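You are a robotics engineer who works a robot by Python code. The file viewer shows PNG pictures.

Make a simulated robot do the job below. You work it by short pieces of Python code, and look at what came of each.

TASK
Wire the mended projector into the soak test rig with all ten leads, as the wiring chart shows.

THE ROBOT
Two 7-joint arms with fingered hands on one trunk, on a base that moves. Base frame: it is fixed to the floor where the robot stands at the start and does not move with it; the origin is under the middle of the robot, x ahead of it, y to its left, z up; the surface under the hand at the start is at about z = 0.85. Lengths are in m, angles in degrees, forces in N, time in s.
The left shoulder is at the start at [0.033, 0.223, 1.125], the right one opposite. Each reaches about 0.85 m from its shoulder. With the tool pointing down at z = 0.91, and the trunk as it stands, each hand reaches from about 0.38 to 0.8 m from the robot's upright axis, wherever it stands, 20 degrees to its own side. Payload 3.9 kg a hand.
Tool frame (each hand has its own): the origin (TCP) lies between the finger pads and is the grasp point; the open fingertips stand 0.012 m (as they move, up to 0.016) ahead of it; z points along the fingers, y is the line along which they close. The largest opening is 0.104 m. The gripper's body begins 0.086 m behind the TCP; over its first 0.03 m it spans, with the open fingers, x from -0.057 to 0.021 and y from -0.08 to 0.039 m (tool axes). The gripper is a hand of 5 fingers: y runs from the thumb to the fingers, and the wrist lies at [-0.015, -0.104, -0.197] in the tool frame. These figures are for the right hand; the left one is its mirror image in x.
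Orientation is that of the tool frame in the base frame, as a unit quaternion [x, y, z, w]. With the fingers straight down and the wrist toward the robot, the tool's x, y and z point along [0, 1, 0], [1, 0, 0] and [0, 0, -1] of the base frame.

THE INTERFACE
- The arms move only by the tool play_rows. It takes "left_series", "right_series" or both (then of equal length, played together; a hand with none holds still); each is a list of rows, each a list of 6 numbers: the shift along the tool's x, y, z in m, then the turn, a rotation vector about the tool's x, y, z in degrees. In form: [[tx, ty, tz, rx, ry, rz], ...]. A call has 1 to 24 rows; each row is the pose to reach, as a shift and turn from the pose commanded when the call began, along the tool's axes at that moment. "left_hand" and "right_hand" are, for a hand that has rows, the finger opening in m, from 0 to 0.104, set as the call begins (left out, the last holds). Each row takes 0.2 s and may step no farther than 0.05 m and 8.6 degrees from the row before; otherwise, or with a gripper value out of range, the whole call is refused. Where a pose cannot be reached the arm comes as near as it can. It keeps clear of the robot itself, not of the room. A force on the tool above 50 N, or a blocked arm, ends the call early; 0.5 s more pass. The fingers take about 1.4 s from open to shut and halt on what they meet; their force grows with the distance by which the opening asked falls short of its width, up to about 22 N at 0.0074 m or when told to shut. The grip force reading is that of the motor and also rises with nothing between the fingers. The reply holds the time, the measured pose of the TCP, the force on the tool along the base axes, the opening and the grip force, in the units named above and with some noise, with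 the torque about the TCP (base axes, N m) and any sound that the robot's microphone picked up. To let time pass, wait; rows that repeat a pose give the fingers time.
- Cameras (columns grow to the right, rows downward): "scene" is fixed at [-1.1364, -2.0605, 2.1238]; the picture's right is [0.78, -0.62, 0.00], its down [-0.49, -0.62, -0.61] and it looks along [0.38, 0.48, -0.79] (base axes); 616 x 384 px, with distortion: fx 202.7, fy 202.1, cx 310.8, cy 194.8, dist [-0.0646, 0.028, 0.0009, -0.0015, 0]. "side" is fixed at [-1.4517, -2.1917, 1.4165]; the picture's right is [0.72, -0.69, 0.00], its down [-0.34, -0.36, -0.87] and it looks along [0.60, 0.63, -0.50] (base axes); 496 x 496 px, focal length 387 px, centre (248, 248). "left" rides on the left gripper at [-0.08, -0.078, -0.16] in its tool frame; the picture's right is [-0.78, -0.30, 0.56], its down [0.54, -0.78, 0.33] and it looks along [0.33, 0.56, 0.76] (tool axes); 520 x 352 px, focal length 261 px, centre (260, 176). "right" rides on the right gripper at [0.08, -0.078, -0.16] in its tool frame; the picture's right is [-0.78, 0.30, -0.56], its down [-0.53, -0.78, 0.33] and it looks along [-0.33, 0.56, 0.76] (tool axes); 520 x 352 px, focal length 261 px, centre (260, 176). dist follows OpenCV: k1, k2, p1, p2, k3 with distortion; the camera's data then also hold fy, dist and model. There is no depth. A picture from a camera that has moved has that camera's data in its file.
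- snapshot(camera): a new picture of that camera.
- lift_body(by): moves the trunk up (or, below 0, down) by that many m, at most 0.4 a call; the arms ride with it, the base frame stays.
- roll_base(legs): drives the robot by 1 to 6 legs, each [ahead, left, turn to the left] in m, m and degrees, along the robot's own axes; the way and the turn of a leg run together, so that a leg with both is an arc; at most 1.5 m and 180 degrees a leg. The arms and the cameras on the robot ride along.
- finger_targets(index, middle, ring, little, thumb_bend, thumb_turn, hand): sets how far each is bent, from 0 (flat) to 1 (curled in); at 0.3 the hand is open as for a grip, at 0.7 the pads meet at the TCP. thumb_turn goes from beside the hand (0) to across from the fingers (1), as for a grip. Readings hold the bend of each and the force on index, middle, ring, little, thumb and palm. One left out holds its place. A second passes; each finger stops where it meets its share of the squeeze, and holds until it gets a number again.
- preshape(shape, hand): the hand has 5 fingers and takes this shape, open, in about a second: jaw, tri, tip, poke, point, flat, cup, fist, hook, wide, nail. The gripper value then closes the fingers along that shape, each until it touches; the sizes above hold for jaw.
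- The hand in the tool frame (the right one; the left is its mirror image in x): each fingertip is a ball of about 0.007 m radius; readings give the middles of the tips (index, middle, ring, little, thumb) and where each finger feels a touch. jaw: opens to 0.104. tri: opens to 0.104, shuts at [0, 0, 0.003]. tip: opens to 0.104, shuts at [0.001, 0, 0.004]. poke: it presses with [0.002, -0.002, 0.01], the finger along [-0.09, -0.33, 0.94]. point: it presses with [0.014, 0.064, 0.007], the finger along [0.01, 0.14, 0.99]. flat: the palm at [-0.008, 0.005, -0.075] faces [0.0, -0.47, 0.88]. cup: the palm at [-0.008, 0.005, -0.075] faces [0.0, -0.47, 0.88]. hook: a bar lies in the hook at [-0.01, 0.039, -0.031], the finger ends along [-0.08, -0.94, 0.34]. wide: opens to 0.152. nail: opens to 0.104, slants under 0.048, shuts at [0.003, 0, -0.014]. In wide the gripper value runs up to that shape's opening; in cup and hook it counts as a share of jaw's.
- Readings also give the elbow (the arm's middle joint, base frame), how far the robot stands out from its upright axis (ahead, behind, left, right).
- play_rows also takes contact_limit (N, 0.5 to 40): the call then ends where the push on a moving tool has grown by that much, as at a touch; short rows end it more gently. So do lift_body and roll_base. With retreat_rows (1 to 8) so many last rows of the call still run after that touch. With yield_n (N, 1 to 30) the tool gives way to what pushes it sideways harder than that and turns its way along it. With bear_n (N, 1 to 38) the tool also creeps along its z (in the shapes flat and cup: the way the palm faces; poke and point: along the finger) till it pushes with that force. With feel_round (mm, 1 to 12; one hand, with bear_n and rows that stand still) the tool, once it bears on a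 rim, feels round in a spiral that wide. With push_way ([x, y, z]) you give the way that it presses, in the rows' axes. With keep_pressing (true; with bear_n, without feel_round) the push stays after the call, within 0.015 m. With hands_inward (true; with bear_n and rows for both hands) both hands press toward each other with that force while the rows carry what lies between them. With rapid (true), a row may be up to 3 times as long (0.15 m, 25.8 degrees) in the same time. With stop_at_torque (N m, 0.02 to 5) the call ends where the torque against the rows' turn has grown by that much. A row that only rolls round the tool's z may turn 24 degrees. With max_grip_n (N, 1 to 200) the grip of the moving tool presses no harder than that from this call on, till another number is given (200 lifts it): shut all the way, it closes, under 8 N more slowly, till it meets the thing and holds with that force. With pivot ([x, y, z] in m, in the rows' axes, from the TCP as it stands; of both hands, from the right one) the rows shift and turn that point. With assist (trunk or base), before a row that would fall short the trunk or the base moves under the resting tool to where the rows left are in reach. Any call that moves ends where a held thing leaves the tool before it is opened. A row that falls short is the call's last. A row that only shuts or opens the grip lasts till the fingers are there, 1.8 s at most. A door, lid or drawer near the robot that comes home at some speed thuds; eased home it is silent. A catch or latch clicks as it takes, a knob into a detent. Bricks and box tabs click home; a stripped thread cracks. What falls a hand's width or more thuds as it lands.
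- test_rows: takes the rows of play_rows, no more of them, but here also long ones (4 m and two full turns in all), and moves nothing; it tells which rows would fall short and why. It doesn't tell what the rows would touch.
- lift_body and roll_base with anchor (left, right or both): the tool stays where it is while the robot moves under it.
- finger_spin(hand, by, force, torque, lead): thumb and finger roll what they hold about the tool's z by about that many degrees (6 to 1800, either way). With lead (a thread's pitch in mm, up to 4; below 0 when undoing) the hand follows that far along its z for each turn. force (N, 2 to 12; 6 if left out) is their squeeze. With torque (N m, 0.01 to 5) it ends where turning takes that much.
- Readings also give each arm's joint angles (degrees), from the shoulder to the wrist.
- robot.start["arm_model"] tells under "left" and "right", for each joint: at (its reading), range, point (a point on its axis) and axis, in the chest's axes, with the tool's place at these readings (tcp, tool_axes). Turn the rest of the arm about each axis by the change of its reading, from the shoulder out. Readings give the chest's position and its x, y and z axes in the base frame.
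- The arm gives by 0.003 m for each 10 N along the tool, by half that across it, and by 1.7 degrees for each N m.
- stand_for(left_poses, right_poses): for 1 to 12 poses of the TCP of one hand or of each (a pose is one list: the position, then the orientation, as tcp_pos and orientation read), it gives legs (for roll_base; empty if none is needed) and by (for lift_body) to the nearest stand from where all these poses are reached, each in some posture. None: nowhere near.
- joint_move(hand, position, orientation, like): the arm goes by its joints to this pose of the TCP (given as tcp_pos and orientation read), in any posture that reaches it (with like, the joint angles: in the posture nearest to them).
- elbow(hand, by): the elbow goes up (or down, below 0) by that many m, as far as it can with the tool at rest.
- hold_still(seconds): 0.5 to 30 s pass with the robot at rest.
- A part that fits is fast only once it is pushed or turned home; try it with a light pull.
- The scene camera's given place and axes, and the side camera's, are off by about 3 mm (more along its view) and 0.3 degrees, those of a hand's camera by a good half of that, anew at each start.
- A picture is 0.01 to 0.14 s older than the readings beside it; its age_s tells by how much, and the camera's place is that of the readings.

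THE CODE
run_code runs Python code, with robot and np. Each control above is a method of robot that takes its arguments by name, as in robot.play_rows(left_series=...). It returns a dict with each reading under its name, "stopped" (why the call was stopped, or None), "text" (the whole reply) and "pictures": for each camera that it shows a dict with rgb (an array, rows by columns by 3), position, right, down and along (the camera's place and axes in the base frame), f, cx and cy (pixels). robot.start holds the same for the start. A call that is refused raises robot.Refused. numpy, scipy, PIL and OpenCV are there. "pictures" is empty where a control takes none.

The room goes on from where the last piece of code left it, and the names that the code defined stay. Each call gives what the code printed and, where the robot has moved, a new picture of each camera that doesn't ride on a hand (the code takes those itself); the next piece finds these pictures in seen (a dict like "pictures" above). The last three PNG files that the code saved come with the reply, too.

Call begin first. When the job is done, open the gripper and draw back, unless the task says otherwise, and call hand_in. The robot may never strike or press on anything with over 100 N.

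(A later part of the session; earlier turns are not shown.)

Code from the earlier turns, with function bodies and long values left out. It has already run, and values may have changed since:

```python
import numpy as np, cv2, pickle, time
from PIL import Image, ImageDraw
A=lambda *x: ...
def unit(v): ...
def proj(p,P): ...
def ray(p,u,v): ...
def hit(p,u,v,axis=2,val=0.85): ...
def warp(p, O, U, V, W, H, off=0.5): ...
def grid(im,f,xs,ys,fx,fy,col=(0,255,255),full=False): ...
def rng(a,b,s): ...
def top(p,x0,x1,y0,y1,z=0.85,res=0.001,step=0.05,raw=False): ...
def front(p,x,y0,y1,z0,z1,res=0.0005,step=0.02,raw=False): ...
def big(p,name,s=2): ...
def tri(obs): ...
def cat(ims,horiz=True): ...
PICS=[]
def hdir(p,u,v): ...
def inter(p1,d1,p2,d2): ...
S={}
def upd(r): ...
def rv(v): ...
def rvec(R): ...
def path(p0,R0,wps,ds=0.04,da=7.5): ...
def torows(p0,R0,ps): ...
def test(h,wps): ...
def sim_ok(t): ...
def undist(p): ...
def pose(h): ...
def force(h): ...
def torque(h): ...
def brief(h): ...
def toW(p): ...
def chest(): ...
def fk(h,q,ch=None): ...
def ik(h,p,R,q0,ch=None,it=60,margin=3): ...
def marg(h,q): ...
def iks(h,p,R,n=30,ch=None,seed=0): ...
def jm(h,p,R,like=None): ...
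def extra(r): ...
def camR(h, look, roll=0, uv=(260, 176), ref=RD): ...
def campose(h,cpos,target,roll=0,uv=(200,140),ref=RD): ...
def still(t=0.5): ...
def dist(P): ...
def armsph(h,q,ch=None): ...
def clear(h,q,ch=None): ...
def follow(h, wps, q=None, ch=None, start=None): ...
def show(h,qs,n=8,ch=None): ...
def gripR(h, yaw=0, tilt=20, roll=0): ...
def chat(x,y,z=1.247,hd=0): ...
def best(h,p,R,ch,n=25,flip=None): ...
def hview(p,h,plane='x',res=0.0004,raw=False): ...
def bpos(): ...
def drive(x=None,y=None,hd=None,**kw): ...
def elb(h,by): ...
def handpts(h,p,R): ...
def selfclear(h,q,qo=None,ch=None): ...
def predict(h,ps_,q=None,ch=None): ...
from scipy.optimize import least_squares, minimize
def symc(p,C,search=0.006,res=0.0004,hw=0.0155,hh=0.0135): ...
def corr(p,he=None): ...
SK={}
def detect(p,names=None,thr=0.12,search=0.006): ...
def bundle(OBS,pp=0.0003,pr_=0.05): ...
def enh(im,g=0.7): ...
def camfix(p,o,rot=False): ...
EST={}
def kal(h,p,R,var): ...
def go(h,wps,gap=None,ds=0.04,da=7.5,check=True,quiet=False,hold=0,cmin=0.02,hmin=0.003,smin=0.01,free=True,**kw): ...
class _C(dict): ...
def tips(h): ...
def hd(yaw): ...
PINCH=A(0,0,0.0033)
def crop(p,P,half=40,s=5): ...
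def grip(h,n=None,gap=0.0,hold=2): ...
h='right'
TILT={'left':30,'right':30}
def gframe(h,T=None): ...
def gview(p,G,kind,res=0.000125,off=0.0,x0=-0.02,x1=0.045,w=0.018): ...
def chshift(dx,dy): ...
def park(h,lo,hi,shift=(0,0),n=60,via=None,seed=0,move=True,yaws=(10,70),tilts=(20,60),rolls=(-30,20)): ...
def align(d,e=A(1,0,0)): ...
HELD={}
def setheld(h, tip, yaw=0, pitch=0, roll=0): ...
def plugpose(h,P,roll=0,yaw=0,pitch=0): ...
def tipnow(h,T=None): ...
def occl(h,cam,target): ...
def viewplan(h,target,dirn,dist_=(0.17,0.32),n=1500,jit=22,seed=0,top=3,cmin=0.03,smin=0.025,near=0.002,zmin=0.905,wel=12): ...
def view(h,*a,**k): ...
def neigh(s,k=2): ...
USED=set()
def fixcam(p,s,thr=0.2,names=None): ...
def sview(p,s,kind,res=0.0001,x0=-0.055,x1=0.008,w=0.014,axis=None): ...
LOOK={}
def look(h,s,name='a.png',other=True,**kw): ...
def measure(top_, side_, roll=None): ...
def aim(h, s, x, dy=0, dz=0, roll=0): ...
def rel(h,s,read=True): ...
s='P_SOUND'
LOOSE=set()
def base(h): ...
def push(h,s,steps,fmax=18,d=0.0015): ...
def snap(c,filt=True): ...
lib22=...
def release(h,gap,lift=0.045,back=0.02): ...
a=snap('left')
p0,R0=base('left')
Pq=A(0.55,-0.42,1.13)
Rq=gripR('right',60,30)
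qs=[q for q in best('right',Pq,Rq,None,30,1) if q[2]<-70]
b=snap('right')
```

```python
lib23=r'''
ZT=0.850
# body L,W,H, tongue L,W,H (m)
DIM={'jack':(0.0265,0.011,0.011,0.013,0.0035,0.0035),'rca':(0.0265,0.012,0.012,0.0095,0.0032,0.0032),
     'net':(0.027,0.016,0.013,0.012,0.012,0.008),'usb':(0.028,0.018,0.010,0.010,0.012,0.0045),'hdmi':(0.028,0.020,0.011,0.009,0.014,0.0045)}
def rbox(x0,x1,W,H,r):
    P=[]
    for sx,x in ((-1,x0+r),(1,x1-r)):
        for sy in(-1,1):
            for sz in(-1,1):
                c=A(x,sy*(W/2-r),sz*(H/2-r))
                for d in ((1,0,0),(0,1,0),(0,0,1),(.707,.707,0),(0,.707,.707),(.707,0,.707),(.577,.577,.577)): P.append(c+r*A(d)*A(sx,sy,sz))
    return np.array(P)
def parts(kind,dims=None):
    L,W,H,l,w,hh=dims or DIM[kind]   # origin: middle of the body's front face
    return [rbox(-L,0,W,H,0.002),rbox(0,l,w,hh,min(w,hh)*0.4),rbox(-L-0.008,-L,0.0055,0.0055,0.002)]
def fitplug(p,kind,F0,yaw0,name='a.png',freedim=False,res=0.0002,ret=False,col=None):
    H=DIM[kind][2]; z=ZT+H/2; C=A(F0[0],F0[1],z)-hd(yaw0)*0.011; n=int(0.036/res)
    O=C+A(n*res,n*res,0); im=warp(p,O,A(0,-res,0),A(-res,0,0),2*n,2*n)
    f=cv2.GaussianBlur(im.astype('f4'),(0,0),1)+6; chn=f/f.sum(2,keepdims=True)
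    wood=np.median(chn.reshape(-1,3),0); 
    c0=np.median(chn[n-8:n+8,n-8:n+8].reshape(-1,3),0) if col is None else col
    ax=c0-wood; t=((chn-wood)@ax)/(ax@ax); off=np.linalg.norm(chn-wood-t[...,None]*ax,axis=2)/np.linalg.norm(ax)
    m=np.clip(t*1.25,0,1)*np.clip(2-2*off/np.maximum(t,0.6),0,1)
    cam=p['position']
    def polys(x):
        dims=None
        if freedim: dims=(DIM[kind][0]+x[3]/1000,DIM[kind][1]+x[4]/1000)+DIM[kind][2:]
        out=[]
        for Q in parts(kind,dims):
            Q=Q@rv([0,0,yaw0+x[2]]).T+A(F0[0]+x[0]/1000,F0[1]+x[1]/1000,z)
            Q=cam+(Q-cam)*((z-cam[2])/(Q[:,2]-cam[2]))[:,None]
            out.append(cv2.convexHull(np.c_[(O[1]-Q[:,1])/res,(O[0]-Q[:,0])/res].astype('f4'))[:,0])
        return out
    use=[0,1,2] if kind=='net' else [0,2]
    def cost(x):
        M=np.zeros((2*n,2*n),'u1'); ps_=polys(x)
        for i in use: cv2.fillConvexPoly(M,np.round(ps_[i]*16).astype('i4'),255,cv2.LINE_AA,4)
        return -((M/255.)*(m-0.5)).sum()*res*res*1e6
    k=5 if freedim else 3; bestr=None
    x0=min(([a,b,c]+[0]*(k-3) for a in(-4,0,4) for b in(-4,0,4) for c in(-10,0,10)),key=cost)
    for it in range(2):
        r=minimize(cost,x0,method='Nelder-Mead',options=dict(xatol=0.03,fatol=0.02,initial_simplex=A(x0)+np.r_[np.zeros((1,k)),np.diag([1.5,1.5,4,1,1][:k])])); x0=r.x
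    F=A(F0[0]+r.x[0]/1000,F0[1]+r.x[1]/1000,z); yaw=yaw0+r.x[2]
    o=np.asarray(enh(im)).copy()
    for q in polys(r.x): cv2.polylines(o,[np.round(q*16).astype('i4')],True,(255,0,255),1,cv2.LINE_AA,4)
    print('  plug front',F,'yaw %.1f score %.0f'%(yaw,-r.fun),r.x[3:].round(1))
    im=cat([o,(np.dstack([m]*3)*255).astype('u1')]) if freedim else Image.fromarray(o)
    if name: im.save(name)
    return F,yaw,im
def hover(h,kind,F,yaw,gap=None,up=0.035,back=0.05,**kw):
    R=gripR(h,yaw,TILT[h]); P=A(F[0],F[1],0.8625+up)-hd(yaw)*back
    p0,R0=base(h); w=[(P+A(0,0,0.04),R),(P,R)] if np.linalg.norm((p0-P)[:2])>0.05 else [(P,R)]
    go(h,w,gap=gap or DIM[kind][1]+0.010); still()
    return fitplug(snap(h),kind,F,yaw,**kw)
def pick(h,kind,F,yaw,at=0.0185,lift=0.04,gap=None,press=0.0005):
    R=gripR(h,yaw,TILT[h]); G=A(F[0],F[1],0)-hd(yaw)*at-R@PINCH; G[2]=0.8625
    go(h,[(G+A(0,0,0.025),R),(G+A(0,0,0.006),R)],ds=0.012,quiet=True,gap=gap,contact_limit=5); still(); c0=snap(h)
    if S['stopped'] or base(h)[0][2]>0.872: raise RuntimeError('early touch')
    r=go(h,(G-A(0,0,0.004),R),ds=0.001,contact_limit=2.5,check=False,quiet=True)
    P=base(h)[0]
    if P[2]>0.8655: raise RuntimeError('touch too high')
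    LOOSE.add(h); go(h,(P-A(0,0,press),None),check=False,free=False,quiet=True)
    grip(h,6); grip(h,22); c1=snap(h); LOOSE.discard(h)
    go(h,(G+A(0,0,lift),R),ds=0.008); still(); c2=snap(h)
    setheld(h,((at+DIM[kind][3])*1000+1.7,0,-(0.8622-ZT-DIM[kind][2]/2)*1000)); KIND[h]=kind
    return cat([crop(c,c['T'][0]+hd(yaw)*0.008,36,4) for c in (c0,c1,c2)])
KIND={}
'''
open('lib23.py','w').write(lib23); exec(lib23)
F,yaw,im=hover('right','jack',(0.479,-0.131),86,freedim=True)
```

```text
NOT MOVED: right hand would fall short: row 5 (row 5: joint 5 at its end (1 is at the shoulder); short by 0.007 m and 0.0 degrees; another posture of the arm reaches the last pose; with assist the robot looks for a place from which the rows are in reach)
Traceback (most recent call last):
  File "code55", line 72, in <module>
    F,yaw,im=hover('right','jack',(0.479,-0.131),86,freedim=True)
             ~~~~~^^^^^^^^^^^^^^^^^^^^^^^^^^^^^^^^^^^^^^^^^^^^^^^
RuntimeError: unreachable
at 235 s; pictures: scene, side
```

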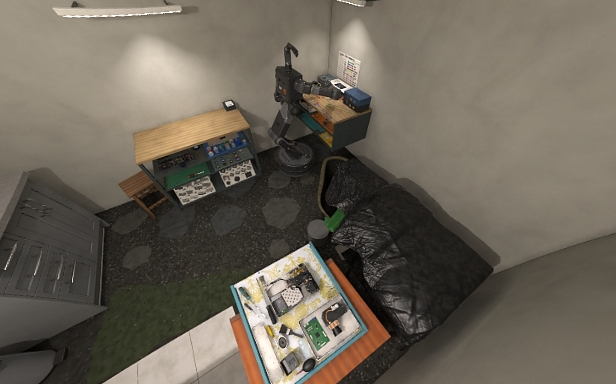

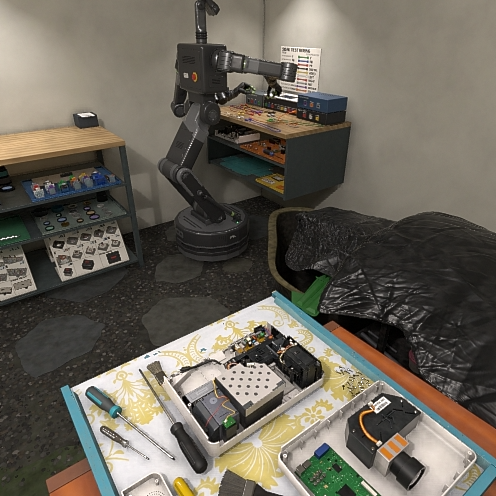

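```python
def chz(x,y,z):
    # trunk bows as it sinks
    a=np.interp(z,[1.0,1.128,1.247,1.275],[9,4.7,0,0]); return A(x-0.026+a*0.005,y,z),rv([0,a,0])
h='right'
for z in (1.13,1.19,1.27):
    for nm,p,R,bxs in [('pick',(0.48,-0.15,0.862),gripR(h,90,30),(-0.02,0.05,0.12)),('pick',(0.48,-0.35,0.862),gripR(h,90,30),(-0.02,0.05,0.12)),('ins',(0.75,-0.38,0.89),gripR(h,0,30),(0.12,0.18))]:
        o=[]
        for bx in bxs:
            qs=best(h,A(p),R,chz(bx,-0.22,z),14,1)
            o.append((round(marg(h,qs[0])),qs[0].round(0).astype(int).tolist()) if qs else None)
        print(z,nm,p[1],o)
```

```text
1.13 pick -0.15 [(20, [82, 24, -94, 105, -144, 57, -73]), (13, [78, 25, -93, 119, -151, 68, -66]), (7, [74, 24, -94, 130, -157, 79, -60])]
1.13 pick -0.35 [(29, [64, 56, -72, 115, -130, 48, -105]), (15, [29, 50, -35, 129, -137, 65, -115]), None]
1.13 ins -0.38 [(19, [97, 17, -108, 78, -124, 96, -16]), (19, [105, 19, -118, 94, -116, 96, -3])]
1.19 pick -0.15 [(13, [71, 22, -94, 98, -151, 52, -75]), (5, [67, 25, -94, 112, -159, 62, -69]), None]
1.19 pick -0.35 [(28, [56, 52, -74, 107, -136, 41, -106]), (22, [19, 45, -33, 121, -142, 59, -122]), (10, [4, 47, -27, 134, -149, 60, -119])]
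1.19 ins -0.38 [(28, [92, 12, -117, 70, -122, 87, -13]), (24, [96, 16, -121, 87, -120, 91, -1])]
1.27 pick -0.15 [(6, [59, 19, -92, 86, -158, 44, -78]), None, None]
1.27 pick -0.35 [(25, [22, 33, -35, 95, -139, 48, -138]), (18, [9, 36, -30, 109, -146, 50, -133]), (4, [12, 54, -51, 121, -160, 42, -104])]
1.27 ins -0.38 [(30, [79, 7, -117, 56, -127, 80, -14]), (21, [85, 11, -126, 75, -123, 83, 0])]
at 235 s; pictures: none, as the robot has not moved
```

```python
lib24=r'''
def shiftclear(dx,dy,dz=0):
    c,C=chest(); out=[]
    for h in('left','right'):
        m=1
        for t in (0.33,0.66,1):
            ch=(c+A(dx,dy,dz)*t,C); q=A(S[h+'_joint angles']); hp,r=handpts(h,*fk(h,q,ch)[:2])
            m=min(m,clear(h,q,ch),(dist(hp)-r).min())
        out.append(m)
    return out
def drive(x=None,y=None,hd=None,cmin=0.025,**kw):
    b=bpos(); x=b[0] if x is None else x; y=b[1] if y is None else y
    c=shiftclear(x-b[0],y-b[1])
    if min(c)<cmin and 'anchor' not in kw: raise RuntimeError('drive clearance %s'%np.round(c,3))
    d=rv([0,0,-b[2]])@A(x-b[0],y-b[1],0)
    legs=[[float(d[0]),float(d[1]),0]] if np.linalg.norm(d)>0.003 else []
    if hd is not None and abs(hd-b[2])>0.5: legs.append([0,0,float(hd-b[2])])
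    if not legs: return
    r=upd(robot.roll_base(legs=legs,**kw)); extra(r); EST.clear(); st=r['stopped']; still(); print('base',bpos(),st,S['stands out'])
def trunk(z,**kw):
    r=upd(robot.lift_body(by=float(z-S['chest position'][2]),**kw)); extra(r); EST.clear(); still(); print('chest',chest()[0],r['stopped'],S['stands out'])
'''
open('lib24.py','w').write(lib24); exec(lib24)
print(shiftclear(0,0,-0.08))
trunk(1.17); drive(0.02,-0.12); brief('left'); brief('right')
go('left',(base('left')[0]+A(0,0.08,0.08),None))
F,yaw,im=hover('right','jack',(0.479,-0.131),86,freedim=True)
```

```text
[np.float64(0.023864407084934036), np.float64(0.05961377696113646)]
chest [ 0.064  -0.2194  1.1712] None [0.522, 0.376, 0.385, 0.497]
base [ 0.0206 -0.1233  0.75  ] None [0.521, 0.376, 0.385, 0.496]
left tcp [0.4732 0.0012 0.9438] F [0.5 0.2 0.1] gap 0.005 gf 0.1 ff [0.1, 0.1, 0.1, 0.0, 0.0, 0.1] elb [-0.01  0.19  0.86] q [-8.9, 17.9, -12.4, 118.6, 3.9, 1.8, 48.5] stop: None
right tcp [ 0.4974 -0.152   0.9236] F [-0.2  0.4 -0.8] gap 0.0212 gf 0.1 ff [0.1, 0.1, 0.0, 0.0, 0.0, 0.1] elb [ 0.28 -0.55  1.07] q [67.9, 41.8, -76.2, 116.3, -138.9, 60.3, -90.1] stop: None
NOT MOVED: clearance arm 0.007 hand 0.101 self 0.162 [ -8.  33.  -2. 128.  13.  -6.  58.]
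Traceback (most recent call last):
  File "code57", line 27, in <module>
    go('left',(base('left')[0]+A(0,0.08,0.08),None))
    ~~^^^^^^^^^^^^^^^^^^^^^^^^^^^^^^^^^^^^^^^^^^^^^^
RuntimeError: clearance
at 239 s; pictures: scene, side
```

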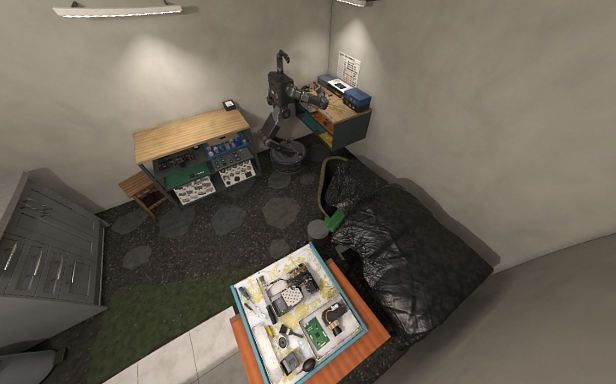

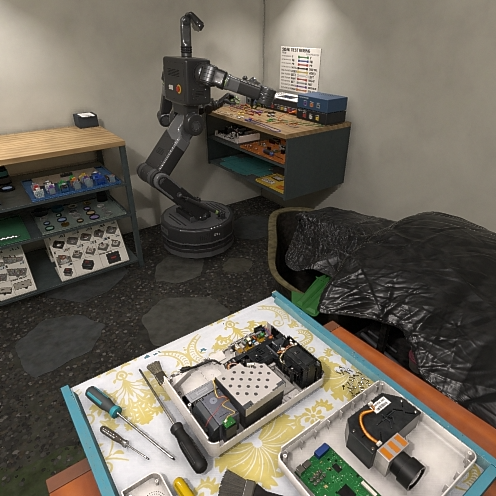

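```python
park('left',(0.5,0.02,1.05),(0.62,0.14,1.2),shift=(0.1,0),yaws=(0,70),tilts=(40,90),rolls=(-60,10))
F,yaw,im=hover('right','jack',(0.479,-0.131),86,freedim=True)
```

```text
park 0.093 [0.5101 0.1199 1.1681] [ 12.  -3.   4. 135.  -9. -28.  41.]
left tcp [0.5104 0.1207 1.1699] F [ 0.2  0.5 -0.1] gap 0.005 gf 0.1 ff [0.1, 0.1, 0.0, 0.0, 0.0, 0.0] elb [0.11 0.09 0.85] q [12.4, -1.9, 4.2, 135.1, -7.7, -28.1, 40.4] stop: None
right tcp [ 0.4734 -0.1825  0.8991] F [-0.3 -0.3  0.4] gap 0.0226 gf 0.2 ff [0.0, 0.1, 0.0, 0.0, 0.0, 0.0] elb [ 0.26 -0.57  1.06] q [62.6, 47.1, -76.6, 122.0, -146.0, 60.6, -84.5] stop: None
  plug front [ 0.479  -0.1316  0.8555] yaw 85.3 score 240 [4.2 1.7]
at 243 s; pictures: scene, side, a.png
```

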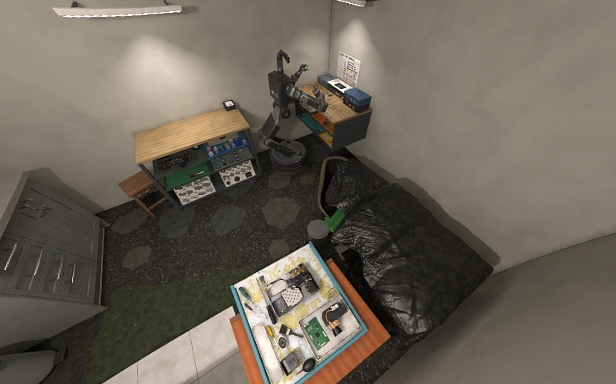

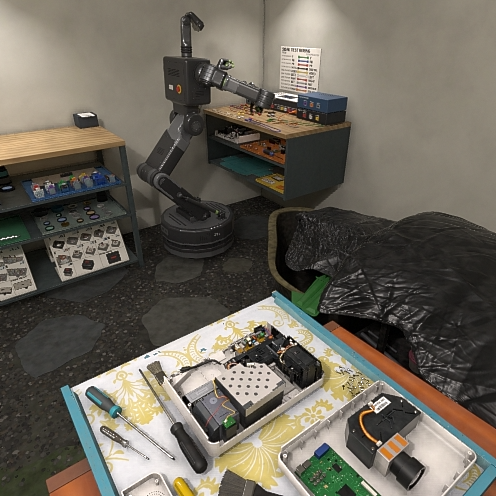

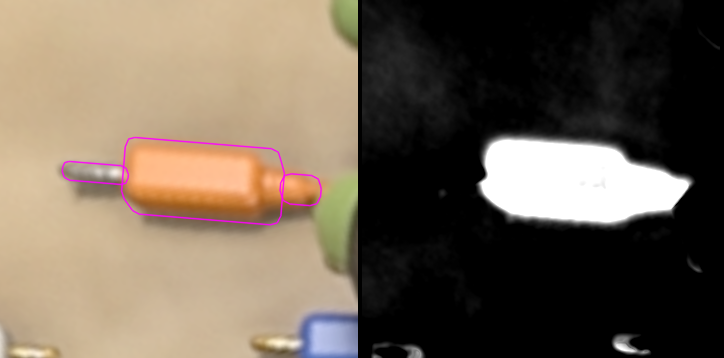

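```python
h='right'; pick(h,'jack',F,yaw).save('a.png')
```

```text
>> stopped in row 10 (right hand): the force on the tool changed by as much as was asked; the commanded pose now lies on the row's line, as far along as the tool got
right tcp [ 0.4775 -0.1522  0.8631] F [ 0.7 -0.1 -0.2] gap 0.0227 gf 0.0 ff [0.0, 0.0, 0.0, 0.1, 0.1, 0.0] elb [ 0.27 -0.54  1.03] q [58.7, 40.8, -78.6, 117.6, -154.0, 61.2, -81.0] stop: stopped in row 10 (right hand): the force on the tool changed by as much as was asked; the commanded pose now lies on the row's line, as far along as the tool got
right tcp [ 0.4772 -0.1525  0.8628] F [0.3 0.2 1.5] gap 0.0118 gf 3.2 ff [2.6, 0.1, 0.0, 0.0, 3.7, 0.0] elb [ 0.27 -0.54  1.03] q [58.6, 40.6, -78.6, 117.5, -154.2, 61.2, -80.9] stop: None
right tcp [ 0.4769 -0.1524  0.8628] F [-0.1  0.7  1.7] gap 0.0104 gf 10.3 ff [8.1, 0.1, 0.0, 0.0, 8.9, 0.0] elb [ 0.27 -0.54  1.03] q [58.6, 40.6, -78.6, 117.5, -154.2, 61.2, -80.9] stop: None
right tcp [ 0.4766 -0.1511  0.902 ] F [-0.  -1.3  0.6] gap 0.0103 gf 9.9 ff [8.0, 0.1, 0.0, 0.0, 8.1, 0.0] elb [ 0.27 -0.54  1.05] q [62.8, 41.1, -76.5, 120.6, -148.7, 65.5, -81.8] stop: None
at 253 s; pictures: scene, side, a.png
```

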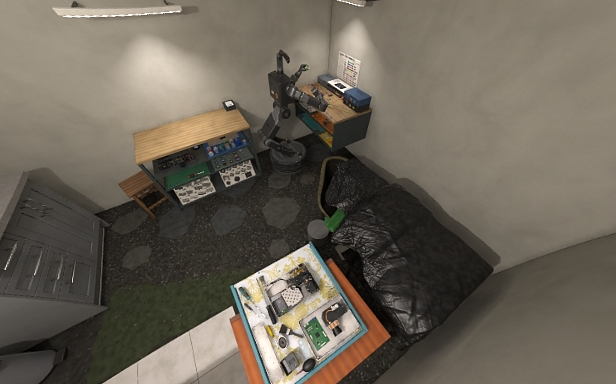

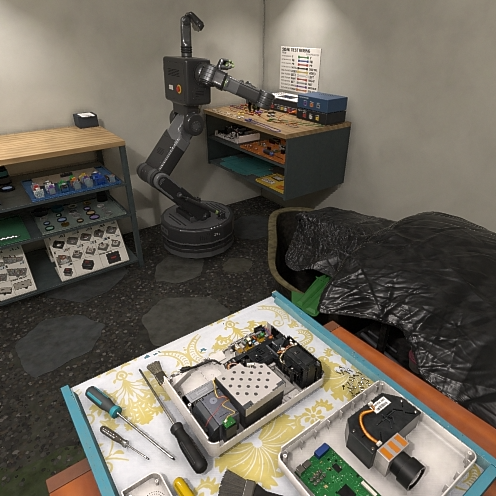

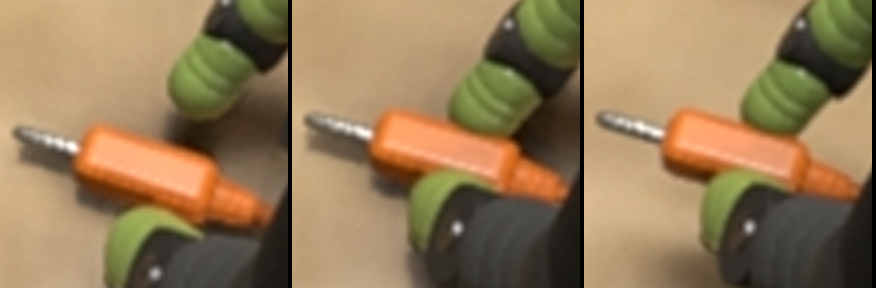

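```python
lib25=r'''
def route(h,P,R,zs=None,extra_=(),**kw):
    p0,R0=base(h); Rm=rv(0.5*rvec(R@R0.T))@R0; zt=max(p0[2],P[2]+0.03) if zs is None else zs
    up=A(p0[0],p0[1],zt); ov=A(P[0]-0.015,P[1],zt); mid=(up+ov)/2
    cands=[[(up,R0),(ov,R),(P,R)],[(up,R0),(ov,Rm),(P,R)],[(up,R0),(ov,R0),(P+A(-0.015,0,0.02),Rm),(P,R)],[(up,R0),(mid+A(0.05,0,0),Rm),(ov,R),(P,R)]]
    sc=[]
    for w in cands:
        q=A(S[h+'_joint angles']); m=99
        pp=path(p0,R0,w+list(extra_))
        q_,cm,hm,sm,em=predict(h,pp); sc.append((em>1e-3,-min(cm,0.04)-min(sm,0.04)-min(hm,0.02)))
    for i in sorted(range(len(cands)),key=lambda i:sc[i]):
        try: return go(h,cands[i],**kw)
        except RuntimeError as e:
            if 'halted' in str(e): raise
    raise RuntimeError('no route')
def occl(h,cam,target):
    P,r=armsph(h,A(S[h+'_joint angles'])); p,R=base(h); P2,r2=handpts(h,p,R); P=np.r_[P,P2[2:]]; r=np.r_[r,r2[2:]]
    d=A(target)-cam; L=np.linalg.norm(d); d/=L
    def seg(P,r):
        t=np.clip((P-cam)@d,0,L); return (np.linalg.norm(P-cam-t[:,None]*d,axis=1)-r).min()
    m=seg(P,r)
    if USED:
        Q=np.array([SK[n]-A(x,0,0) for n in USED for x in (0.005,0.012,0.02,0.028,0.04)]); m=min(m,seg(Q,np.full(len(Q),0.006)))
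    if dist(cam+d*np.linspace(0.03,L-0.05,12)[:,None]).min()<0.004: m=-1
    return m
def watch(h,s,**kw):
    o='left' if h=='right' else 'right'; sg=1 if h=='right' else -1
    return view(o,SK[s]-A(0.008,0,0),kw.pop('dirn',(-0.5,0.8*sg,0.22)),n=kw.pop('n',3000),**kw)
'''
open('lib25.py','w').write(lib25); exec(lib25)
s='T_SOUND'
go(h,(A(0.52,-0.25,0.98),gripR(h,60,30)))
drive(0.14,-0.25)
route(h,*plugpose(h,SK[s]-A(0.02,0,0))); 
watch(h,s); LOOK.clear(); go(h,plugpose(h,SK[s]-A(0.012,0,0))); still(); look(h,s)
```

```text
right tcp [ 0.5206 -0.2498  0.9791] F [-0.5  0.3  0. ] gap 0.0101 gf 10.5 ff [8.0, 0.0, 0.0, 0.0, 8.0, 0.0] elb [ 0.26 -0.57  1.08] q [68.9, 47.7, -67.8, 123.5, -143.5, 83.4, -69.2] stop: None
base [ 0.1402 -0.2523  1.05  ] None [0.531, 0.376, 0.317, 0.526]
right tcp [ 0.6787 -0.4605  0.9669] F [ 0.1  0.8 -0.9] gap 0.0093 gf 10.0 ff [7.8, 0.1, 0.0, 0.0, 7.9, 0.0] elb [ 0.45 -0.63  1.18] q [95.6, 33.5, -101.2, 103.9, -126.7, 108.5, -11.8] stop: None
view [ 0.72  -0.329  1.056] cam [ 0.594 -0.217  0.958] el -0 D 0.28 [ 70. 199.] [ 48.  15. -47.  76. -20.  33.  29.] clear 0.028 0.052 0.048
view [ 0.755 -0.295  1.047] cam [ 0.586 -0.227  0.978] el 4 D 0.27 [75. 77.] [ 51.  21. -54.  90. -12.  -2.  19.] clear 0.034 0.065 0.067
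view [ 0.748 -0.27   1.032] cam [ 0.573 -0.211  0.969] el 2 D 0.29 [95. 56.] [ 48.  24. -54.  94. -15.  -6.  20.] clear 0.025 0.061 0.084
left tcp [ 0.719  -0.329   1.0574] F [0.  0.5 0.6] gap 0.005 gf 0.0 ff [0.1, 0.0, 0.1, 0.1, 0.0, 0.1] elb [0.39 0.05 0.96] q [48.6, 15.5, -47.9, 76.8, -18.9, 33.1, 28.9] stop: None
right tcp [ 0.6869 -0.4628  0.966 ] F [ 0.2  0.5 -0.6] gap 0.0094 gf 9.5 ff [7.8, 0.1, 0.1, 0.1, 7.9, 0.0] elb [ 0.45 -0.63  1.19] q [97.2, 32.8, -103.3, 102.2, -125.7, 106.5, -11.9] stop: None
  fix right [ 0.4 -0.4 -0.2] ['SERVICE', 'NET', 'LEFT']
  fix left [-0.  -0.  -0.1] ['SERVICE']
  predicted tip [-12.2  -0.8  -0.7] dir [ 1.     0.001 -0.004]
at 267 s; pictures: scene, side, a.png
```

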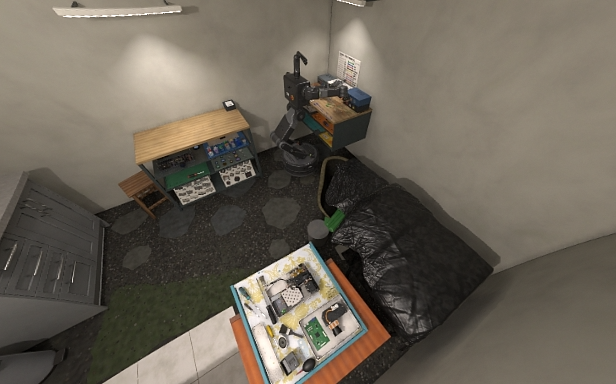

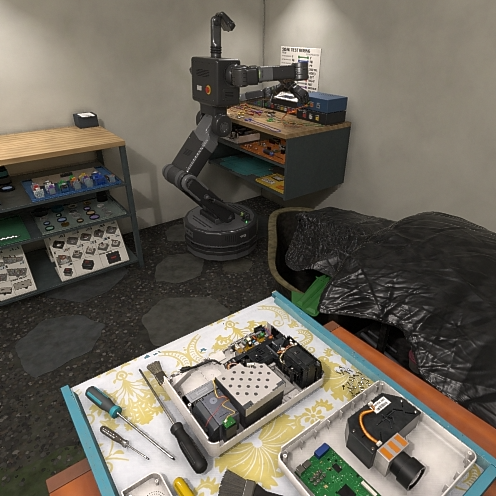

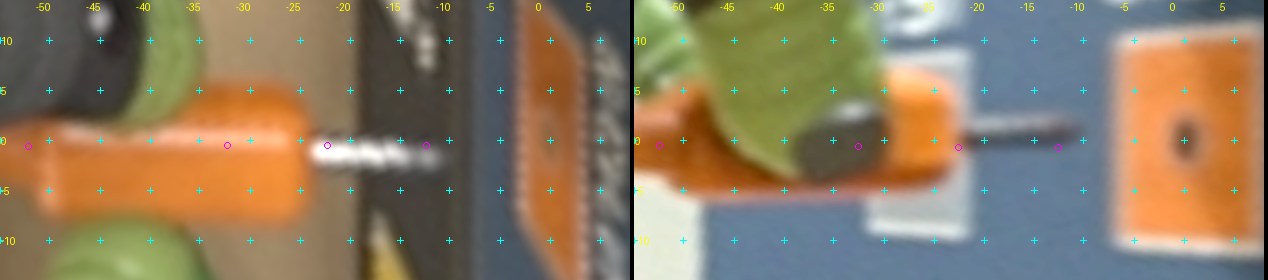

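```python
lib26=r'''
def enter(h,s,dy=0,dz=0,roll=0,lim=3.5):
    LOOSE.discard(h)
    go(h,aim(h,s,-5,dy,dz,roll),quiet=True,ds=0.01); go(h,aim(h,s,-2.5,dy,dz,roll),quiet=True)
    L=DIM[KIND[h]][3]*1000
    r=go(h,aim(h,s,L-1,dy,dz,roll),ds=0.001,contact_limit=lim,check=False,free=False,quiet=True); still()
    x=rel(h,s); print('entered',x,force(h).round(1)); return x[0]
def home(h,s,fmax=19,steps=14,d=0.0015):
    LOOSE.add(h); got=False
    for i in range(steps):
        P,R=base(h)
        r=go(h,(P+A(d,0,0),R),check=False,free=False,quiet=True,hold=2)
        F=force(h); print(i,'read',rel(h,s),'F',F.round(1),'gf',S[h+'_gripper_force'])
        if got: break
        if 'heard' in r['text']: got=True; continue
        if -F[0]>fmax or r['stopped']: break
    return got
def after(h,s,name='a.png'):
    o='left' if h=='right' else 'right'; still(); a=snap(o); b=snap(h)
    cat([sview(b,s,'top',res=0.00015),sview(fixcam(a,s),s,'side',res=0.00015)]).save(name)
def plugin(h,s,dy=0,dz=0,roll=0,need=1.8):
    x=enter(h,s,dy,dz,roll)
    if x<need: print('NOT IN'); look(h,s); return False
    USED.add(s)
    if not home(h,s): print('NO SNAP'); look(h,s); return False
    release(h,DIM[KIND[h]][1]+0.006); after(h,s); return True
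'''
open('lib26.py','w').write(lib26); exec(lib26)
measure([(-10.2,-1.7),(-55,-1.5)],[(-10,1.2),(-55,-0.6)])
plugin(h,s)
```

```text
tip [-10.48  -1.2    1.17] yaw 0.7 pitch 2.3 in grip [34.9 -0.4 -4.8] off [ 0.3 -0.5 -0.4]
  >> stopped in row 10 (right hand): the force on the tool changed by as much as was asked; the commanded pose now lies on the row's line, as far along as the tool got
right tcp [ 0.7039 -0.4608  0.9664] F [-0.5 -1.7  0. ] gap 0.0095 gf 17.6 ff [15.7, 0.0, 0.0, 0.0, 14.8, 0.0] elb [ 0.46 -0.62  1.2 ] q [99.8, 30.1, -105.4, 96.2, -121.7, 104.1, -14.9] stop: stopped in row 10 (right hand): the force on the tool changed by as much as was asked; the commanded pose now lies on the row's line, as far along as the tool got
entered [ 6.  -0.3 -0.2] [ 0.2 -0.7  0.4]
0 read [ 7.2 -0.1  0.6] F [-1.6 -0.7  0.1] gf 9.8
1 read [ 7.7 -0.6  0.5] F [-2.3 -0.3  0.8] gf 16.8
2 read [ 8.7 -1.9  0.2] F [-4.4 -0.6 -0.8] gf 21.7
3 read [ 9.  -1.5  1.4] F [-6.1 -0.8  0.1] gf 22.0
4 read [10.3 -2.   0.6] F [-8.6 -0.1  0.4] gf 22.3
5 read [10.8 -2.   0.6] F [-9.8 -0.7  0.3] gf 21.9
6 read [11.3 -2.1  0. ] F [-10.8  -1.4   0.5] gf 21.8
7 read [11.6 -1.4 -0.4] F [-13.5  -0.4  -0.3] gf 21.7
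8 read [12.6 -0.9  0.3] F [-14.1   0.8  -0.2] gf 22.7
  >> heard: snap
9 read [15.6 -0.7 -0.3] F [-10.3  -0.1  -0.5] gf 22.0
10 read [15.8 -0.8 -0.5] F [-13.3   1.6  -0.4] gf 22.1
eased [ 1.1  1.1 -2.5]
right tcp [ 0.7106 -0.4607  0.9675] F [-0.5 -0.3  0. ] gap 0.0178 gf 0.2 ff [0.1, 0.0, 0.0, 0.0, 0.1, 0.0] elb [ 0.46 -0.61  1.2 ] q [99.7, 29.7, -105.4, 94.5, -122.1, 103.3, -15.7] stop: None
right tcp [ 0.6913 -0.4603  1.0113] F [-0.   0.2  0. ] gap 0.0178 gf 0.1 ff [0.0, 0.0, 0.1, 0.0, 0.0, 0.0] elb [ 0.45 -0.62  1.25] q [111.4, 30.0, -112.0, 99.9, -112.3, 102.4, -13.1] stop: None
  fix left [-0.  -0.   0.4] ['SERVICE']
at 288 s; pictures: scene, side, a.png
```

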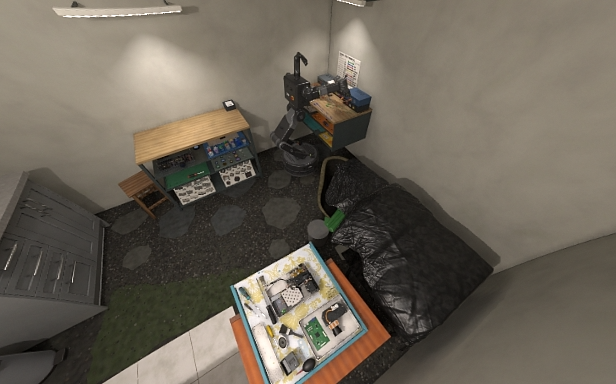

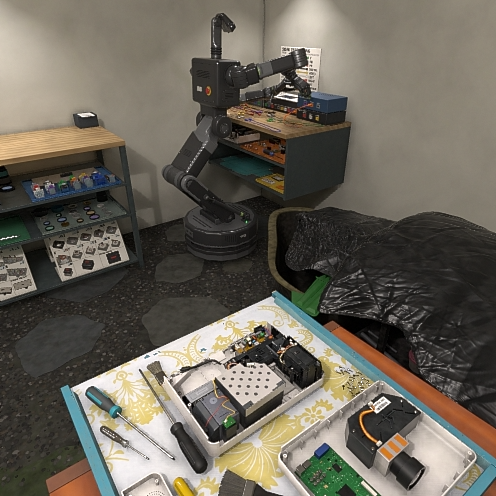

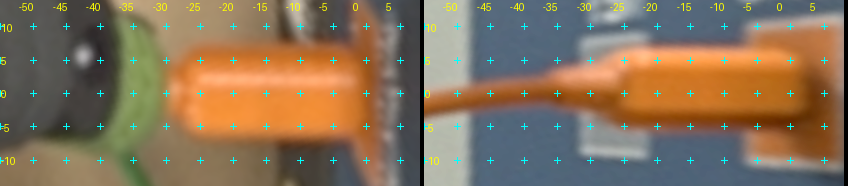

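```python
lib27=r'''
def retreat(o,shift=(0,0)):
    sg=1 if o=='left' else -1; p0,R0=base(o); b=bpos(); y0=b[1]+sg*0.12; y1=b[1]+sg*0.3
    park(o,(b[0]+0.45,min(y0,y1),1.05),(b[0]+0.58,max(y0,y1),1.2),shift=shift,via=[(p0+A(-0.03,sg*0.06,0.04),None)],yaws=(10,80),tilts=(30,90),rolls=(-60,10))
def over(h,c,tg=None,roll=0,uv=(190,150)):
    tg=(c[0]+0.04,c[1],0.85) if tg is None else tg
    P,R=campose(h,c,tg,roll=roll,uv=uv); go(h,(P,R)); still(); return snap(h)
'''
open('lib27.py','w').write(lib27); exec(lib27)
retreat('left',(-0.1,0))
go('right',(A(0.62,-0.45,1.08),gripR('right',50,30)))
drive(0.04,-0.25)
b=over('right',(0.5,-0.38,1.3),(0.58,-0.33,0.85))
top(b,0.36,0.8,-0.66,0.1,z=0.853,res=0.0007).save('a.png')
```

```text
park 0.085 [ 0.709  -0.0466  1.1796] [ 66.  39. -26. 110.  44. -86.  83.]
left tcp [ 0.7084 -0.0459  1.1801] F [-0.  -0.4 -1.3] gap 0.005 gf 0.0 ff [0.0, 0.0, 0.1, 0.1, 0.1, 0.0] elb [0.39 0.18 1.06] q [65.4, 38.9, -25.6, 110.4, 44.2, -86.5, 82.9] stop: None
right tcp [ 0.6193 -0.4495  1.0789] F [-0.4  1.1 -0.2] gap 0.0178 gf 0.1 ff [0.0, 0.0, 0.0, 0.0, 0.1, 0.1] elb [ 0.33 -0.74  1.26] q [122.5, 58.7, -109.3, 128.6, -120.0, 75.8, -54.7] stop: None
base [ 0.0381 -0.2459  0.95  ] None [0.6, 0.375, 0.501, 0.563]
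right tcp [ 0.5129 -0.4277  1.1127] F [-0.3  0.3 -0.4] gap 0.0178 gf 0.0 ff [0.1, 0.0, 0.1, 0.0, 0.0, 0.1] elb [ 0.28 -0.69  1.28] q [121.6, 46.7, -102.6, 94.5, -73.2, 80.2, -133.0] stop: None
at 300 s; pictures: scene, side, a.png
```

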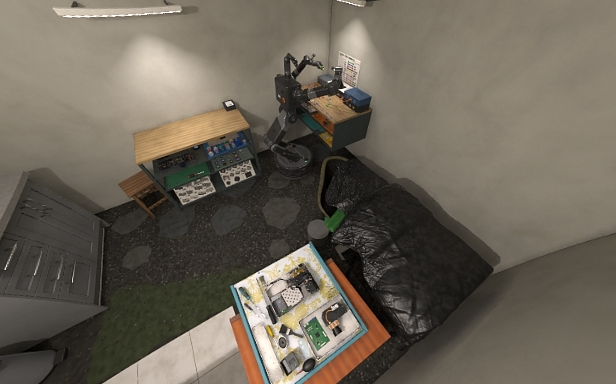

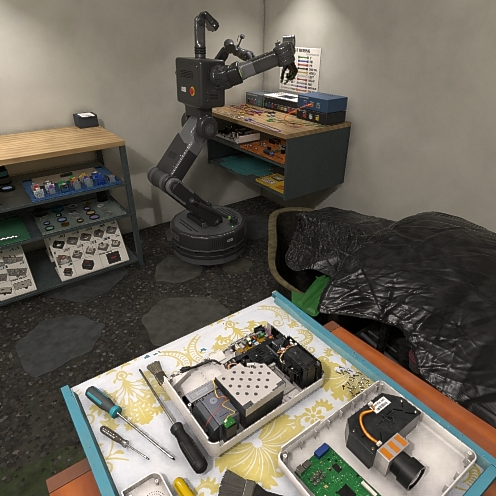

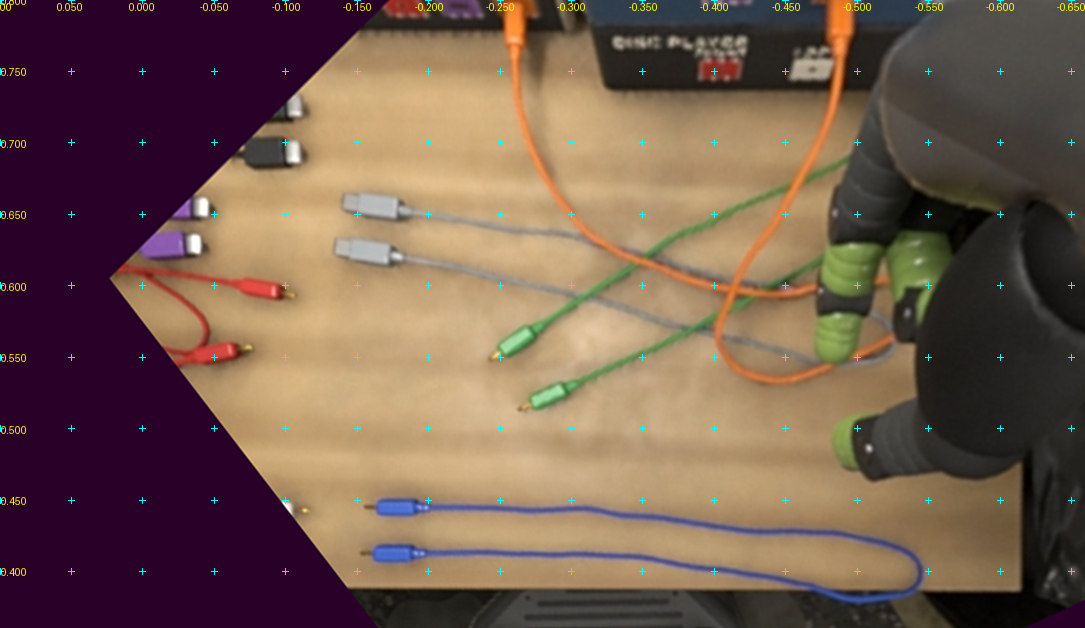

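```python
go('right',(A(0.55,-0.52,1.15),gripR('right',70,50,-20)))
drive(0.06,-0.34)
Pq=A(0.56,-0.14,1.12); Rq=gripR('left',-60,30)
qs=[q for q in best('left',Pq,Rq,None,30,1) if q[2]<-70]; show('left',qs,3)
jm('left',Pq,Rq,like=qs[0]); print(S['stands out'])
```

```text
right tcp [ 0.5498 -0.5204  1.1504] F [ 0.4 -0.6  0.8] gap 0.0178 gf 0.1 ff [0.0, 0.1, 0.0, 0.0, 0.0, 0.0] elb [ 0.12 -0.79  1.18] q [111.7, 84.7, -99.6, 121.4, -121.0, 29.6, -92.7] stop: None
base [ 0.0577 -0.3409  0.85  ] None [0.6, 0.375, 0.501, 0.616]
[ 111.   58.  -90.  119. -113.   74.  -76.] marg 25 clear 0.130 elb [0.25 0.16 1.23]
[ 103.   58.  -80.  119. -115.   78.  -78.] marg 25 clear 0.131 elb [0.26 0.15 1.21]
[ 114.   58.  -94.  119. -112.   72.  -76.] marg 25 clear 0.130 elb [0.25 0.16 1.24]
left tcp [ 0.5597 -0.1394  1.1208] F [-0.4  0.7 -0.4] gap 0.005 gf 0.1 ff [0.0, 0.1, 0.0, 0.1, 0.0, 0.0] elb [0.25 0.15 1.23] q [108.0, 58.4, -86.7, 118.9, -113.5, 75.4, -77.3] stop: None
[0.535, 0.374, 0.557, 0.615]
at 310 s; pictures: scene, side
```

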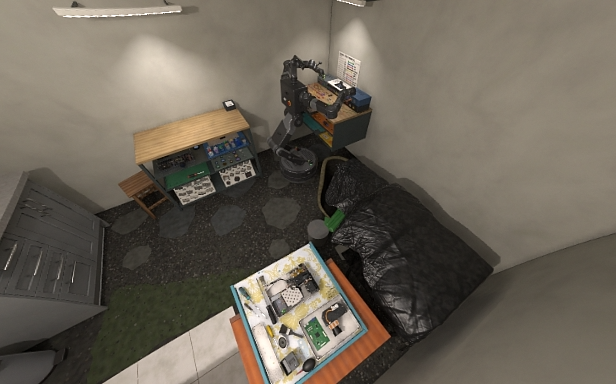

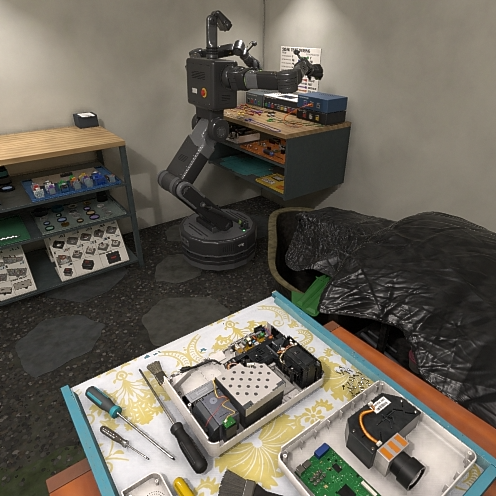

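```python
drive(0.14,-0.25)
h='left'
F,yaw,im=hover(h,'usb',(0.654,-0.037),-90,gap=0.04,up=0.04,back=0.06,freedim=True)
b=PICS[-1]; cat([im,top(b,0.58,0.75,-0.13,0.02,z=0.855,res=0.00025,step=0.01)]).save('a.png')
```

```text
base [ 0.1398 -0.2529  1.05  ] None [0.535, 0.374, 0.557, 0.615]
NOT MOVED: clearance arm 0.009 hand 0.056 self 0.432 [  83.   68.  -98.  100.  -94.   29. -139.]
Traceback (most recent call last):
  File "code64", line 4, in <module>
    F,yaw,im=hover(h,'usb',(0.654,-0.037),-90,gap=0.04,up=0.04,back=0.06,freedim=True)
             ~~~~~^^^^^^^^^^^^^^^^^^^^^^^^^^^^^^^^^^^^^^^^^^^^^^^^^^^^^^^^^^^^^^^^^^^^
RuntimeError: clearance
at 312 s; pictures: scene, side
```

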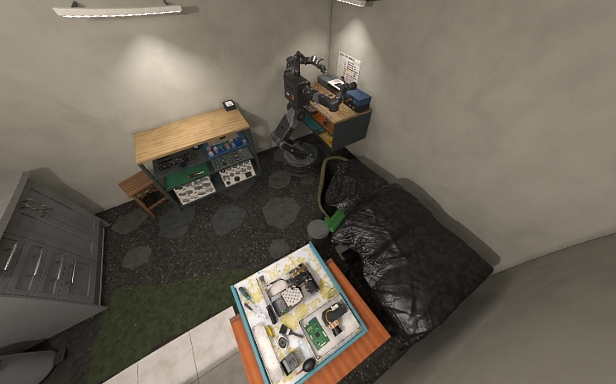

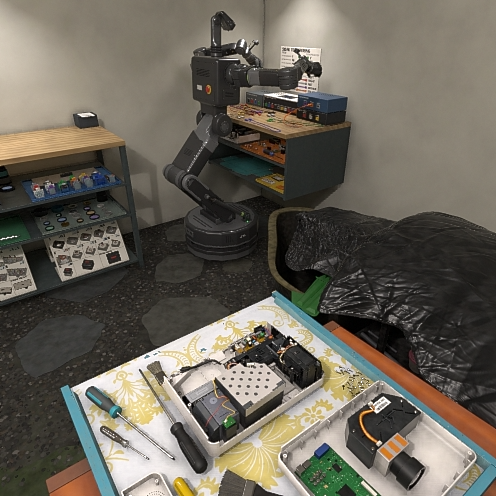

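```python
drive(0.16,-0.31)
F,yaw,im=hover(h,'usb',(0.654,-0.037),-90,gap=0.04,up=0.04,back=0.06,freedim=True)
b=PICS[-1]; cat([im,top(b,0.58,0.75,-0.13,0.02,z=0.855,res=0.00025,step=0.01)]).save('a.png'); print(S['stands out'])
```

```text
base [ 0.1651 -0.3124  1.15  ] None [0.535, 0.374, 0.557, 0.615]
left tcp [0.6525 0.0225 0.9038] F [ 0.4 -0.5  0.2] gap 0.0388 gf 0.1 ff [0.1, 0.1, 0.1, 0.1, 0.1, 0.0] elb [0.27 0.23 1.15] q [79.8, 75.2, -94.9, 98.4, -80.2, 28.9, -157.1] stop: None
  plug front [ 0.6543 -0.0406  0.855 ] yaw -89.1 score 285 [ 2.4 -1.5]
[0.548, 0.372, 0.598, 0.615]
at 318 s; pictures: scene, side, a.png
```

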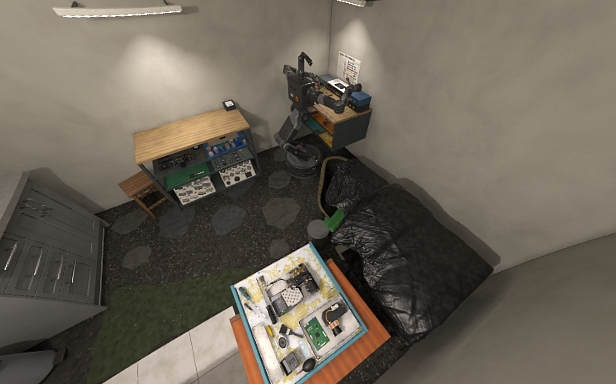

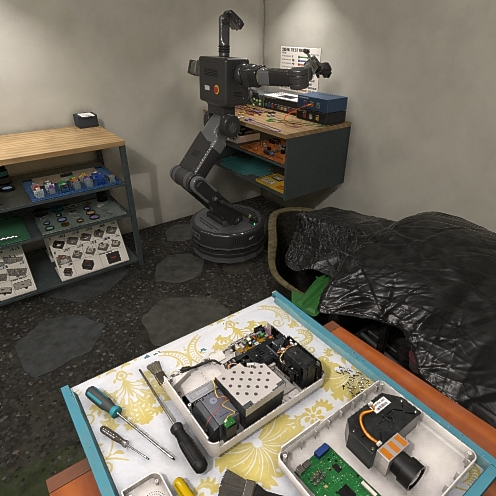

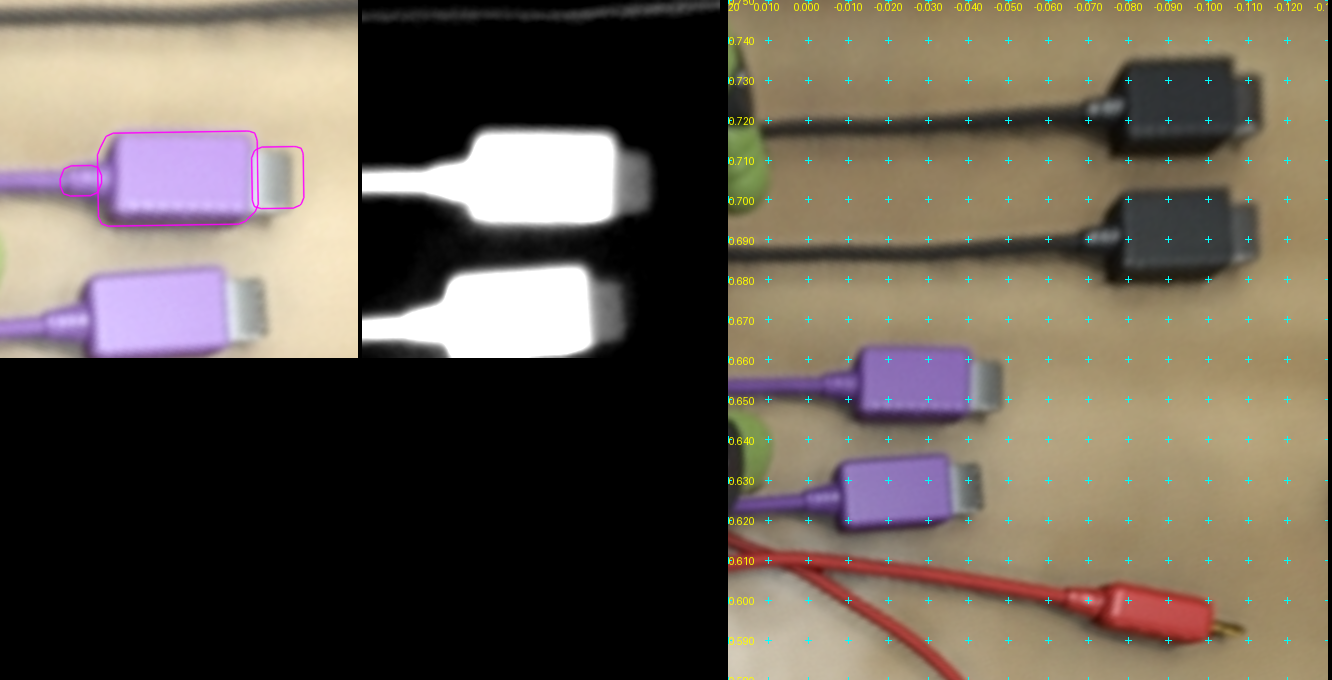

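```python
def probe(h,xy,yaw,tilt,roll=0):
    R=gripR(h,yaw,tilt,roll); C=lambda z:A(xy[0],xy[1],z)-R@PINCH
    LOOSE.discard(h); go(h,(C(0.872),R),quiet=True); go(h,(C(0.8625),R),quiet=True); LOOSE.add(h); o=[]
    for z in np.arange(0.8615,0.8545,-0.0007):
        go(h,(C(z),R),quiet=True,check=False,free=False,hold=2); f=force(h)[2]; ff=S[h+'_finger forces']; o.append((round(z,4),round(f,1),ff[0],ff[4]))
        if f>3: break
    print(tilt,roll,[tuple(map(float,a)) for a in o[-4:]]); LOOSE.discard(h); go(h,(C(0.872),R),quiet=True)
go(h,(A(0.642,-0.09,0.9),None),gap=0.016)
for t in (30,20,10): probe(h,(0.642,-0.09),-90,t)
```

```text
left tcp [ 0.6415 -0.0909  0.899 ] F [ 0.2  0.3 -0.1] gap 0.0208 gf 0.0 ff [0.0, 0.1, 0.0, 0.0, 0.1, 0.0] elb [0.32 0.21 1.15] q [82.3, 67.1, -98.6, 111.6, -117.4, 30.4, -113.3] stop: None
30 0 [(0.8601, 1.3, 0.1, 0.6), (0.8594, 2.1, 0.0, 2.6), (0.8587, 2.6, 0.0, 3.5), (0.858, 5.4, 0.0, 5.4)]
20 0 [(0.8601, 1.0, 0.1, 0.2), (0.8594, -0.1, 0.1, 0.3), (0.8587, 1.6, 0.0, 1.8), (0.858, 4.4, 0.0, 4.8)]
10 0 [(0.8601, 0.4, 0.0, 0.1), (0.8594, -0.6, 0.1, 0.1), (0.8587, 3.0, 0.1, 3.4), (0.858, 3.1, 0.3, 2.5)]
at 341 s; pictures: scene, side
```

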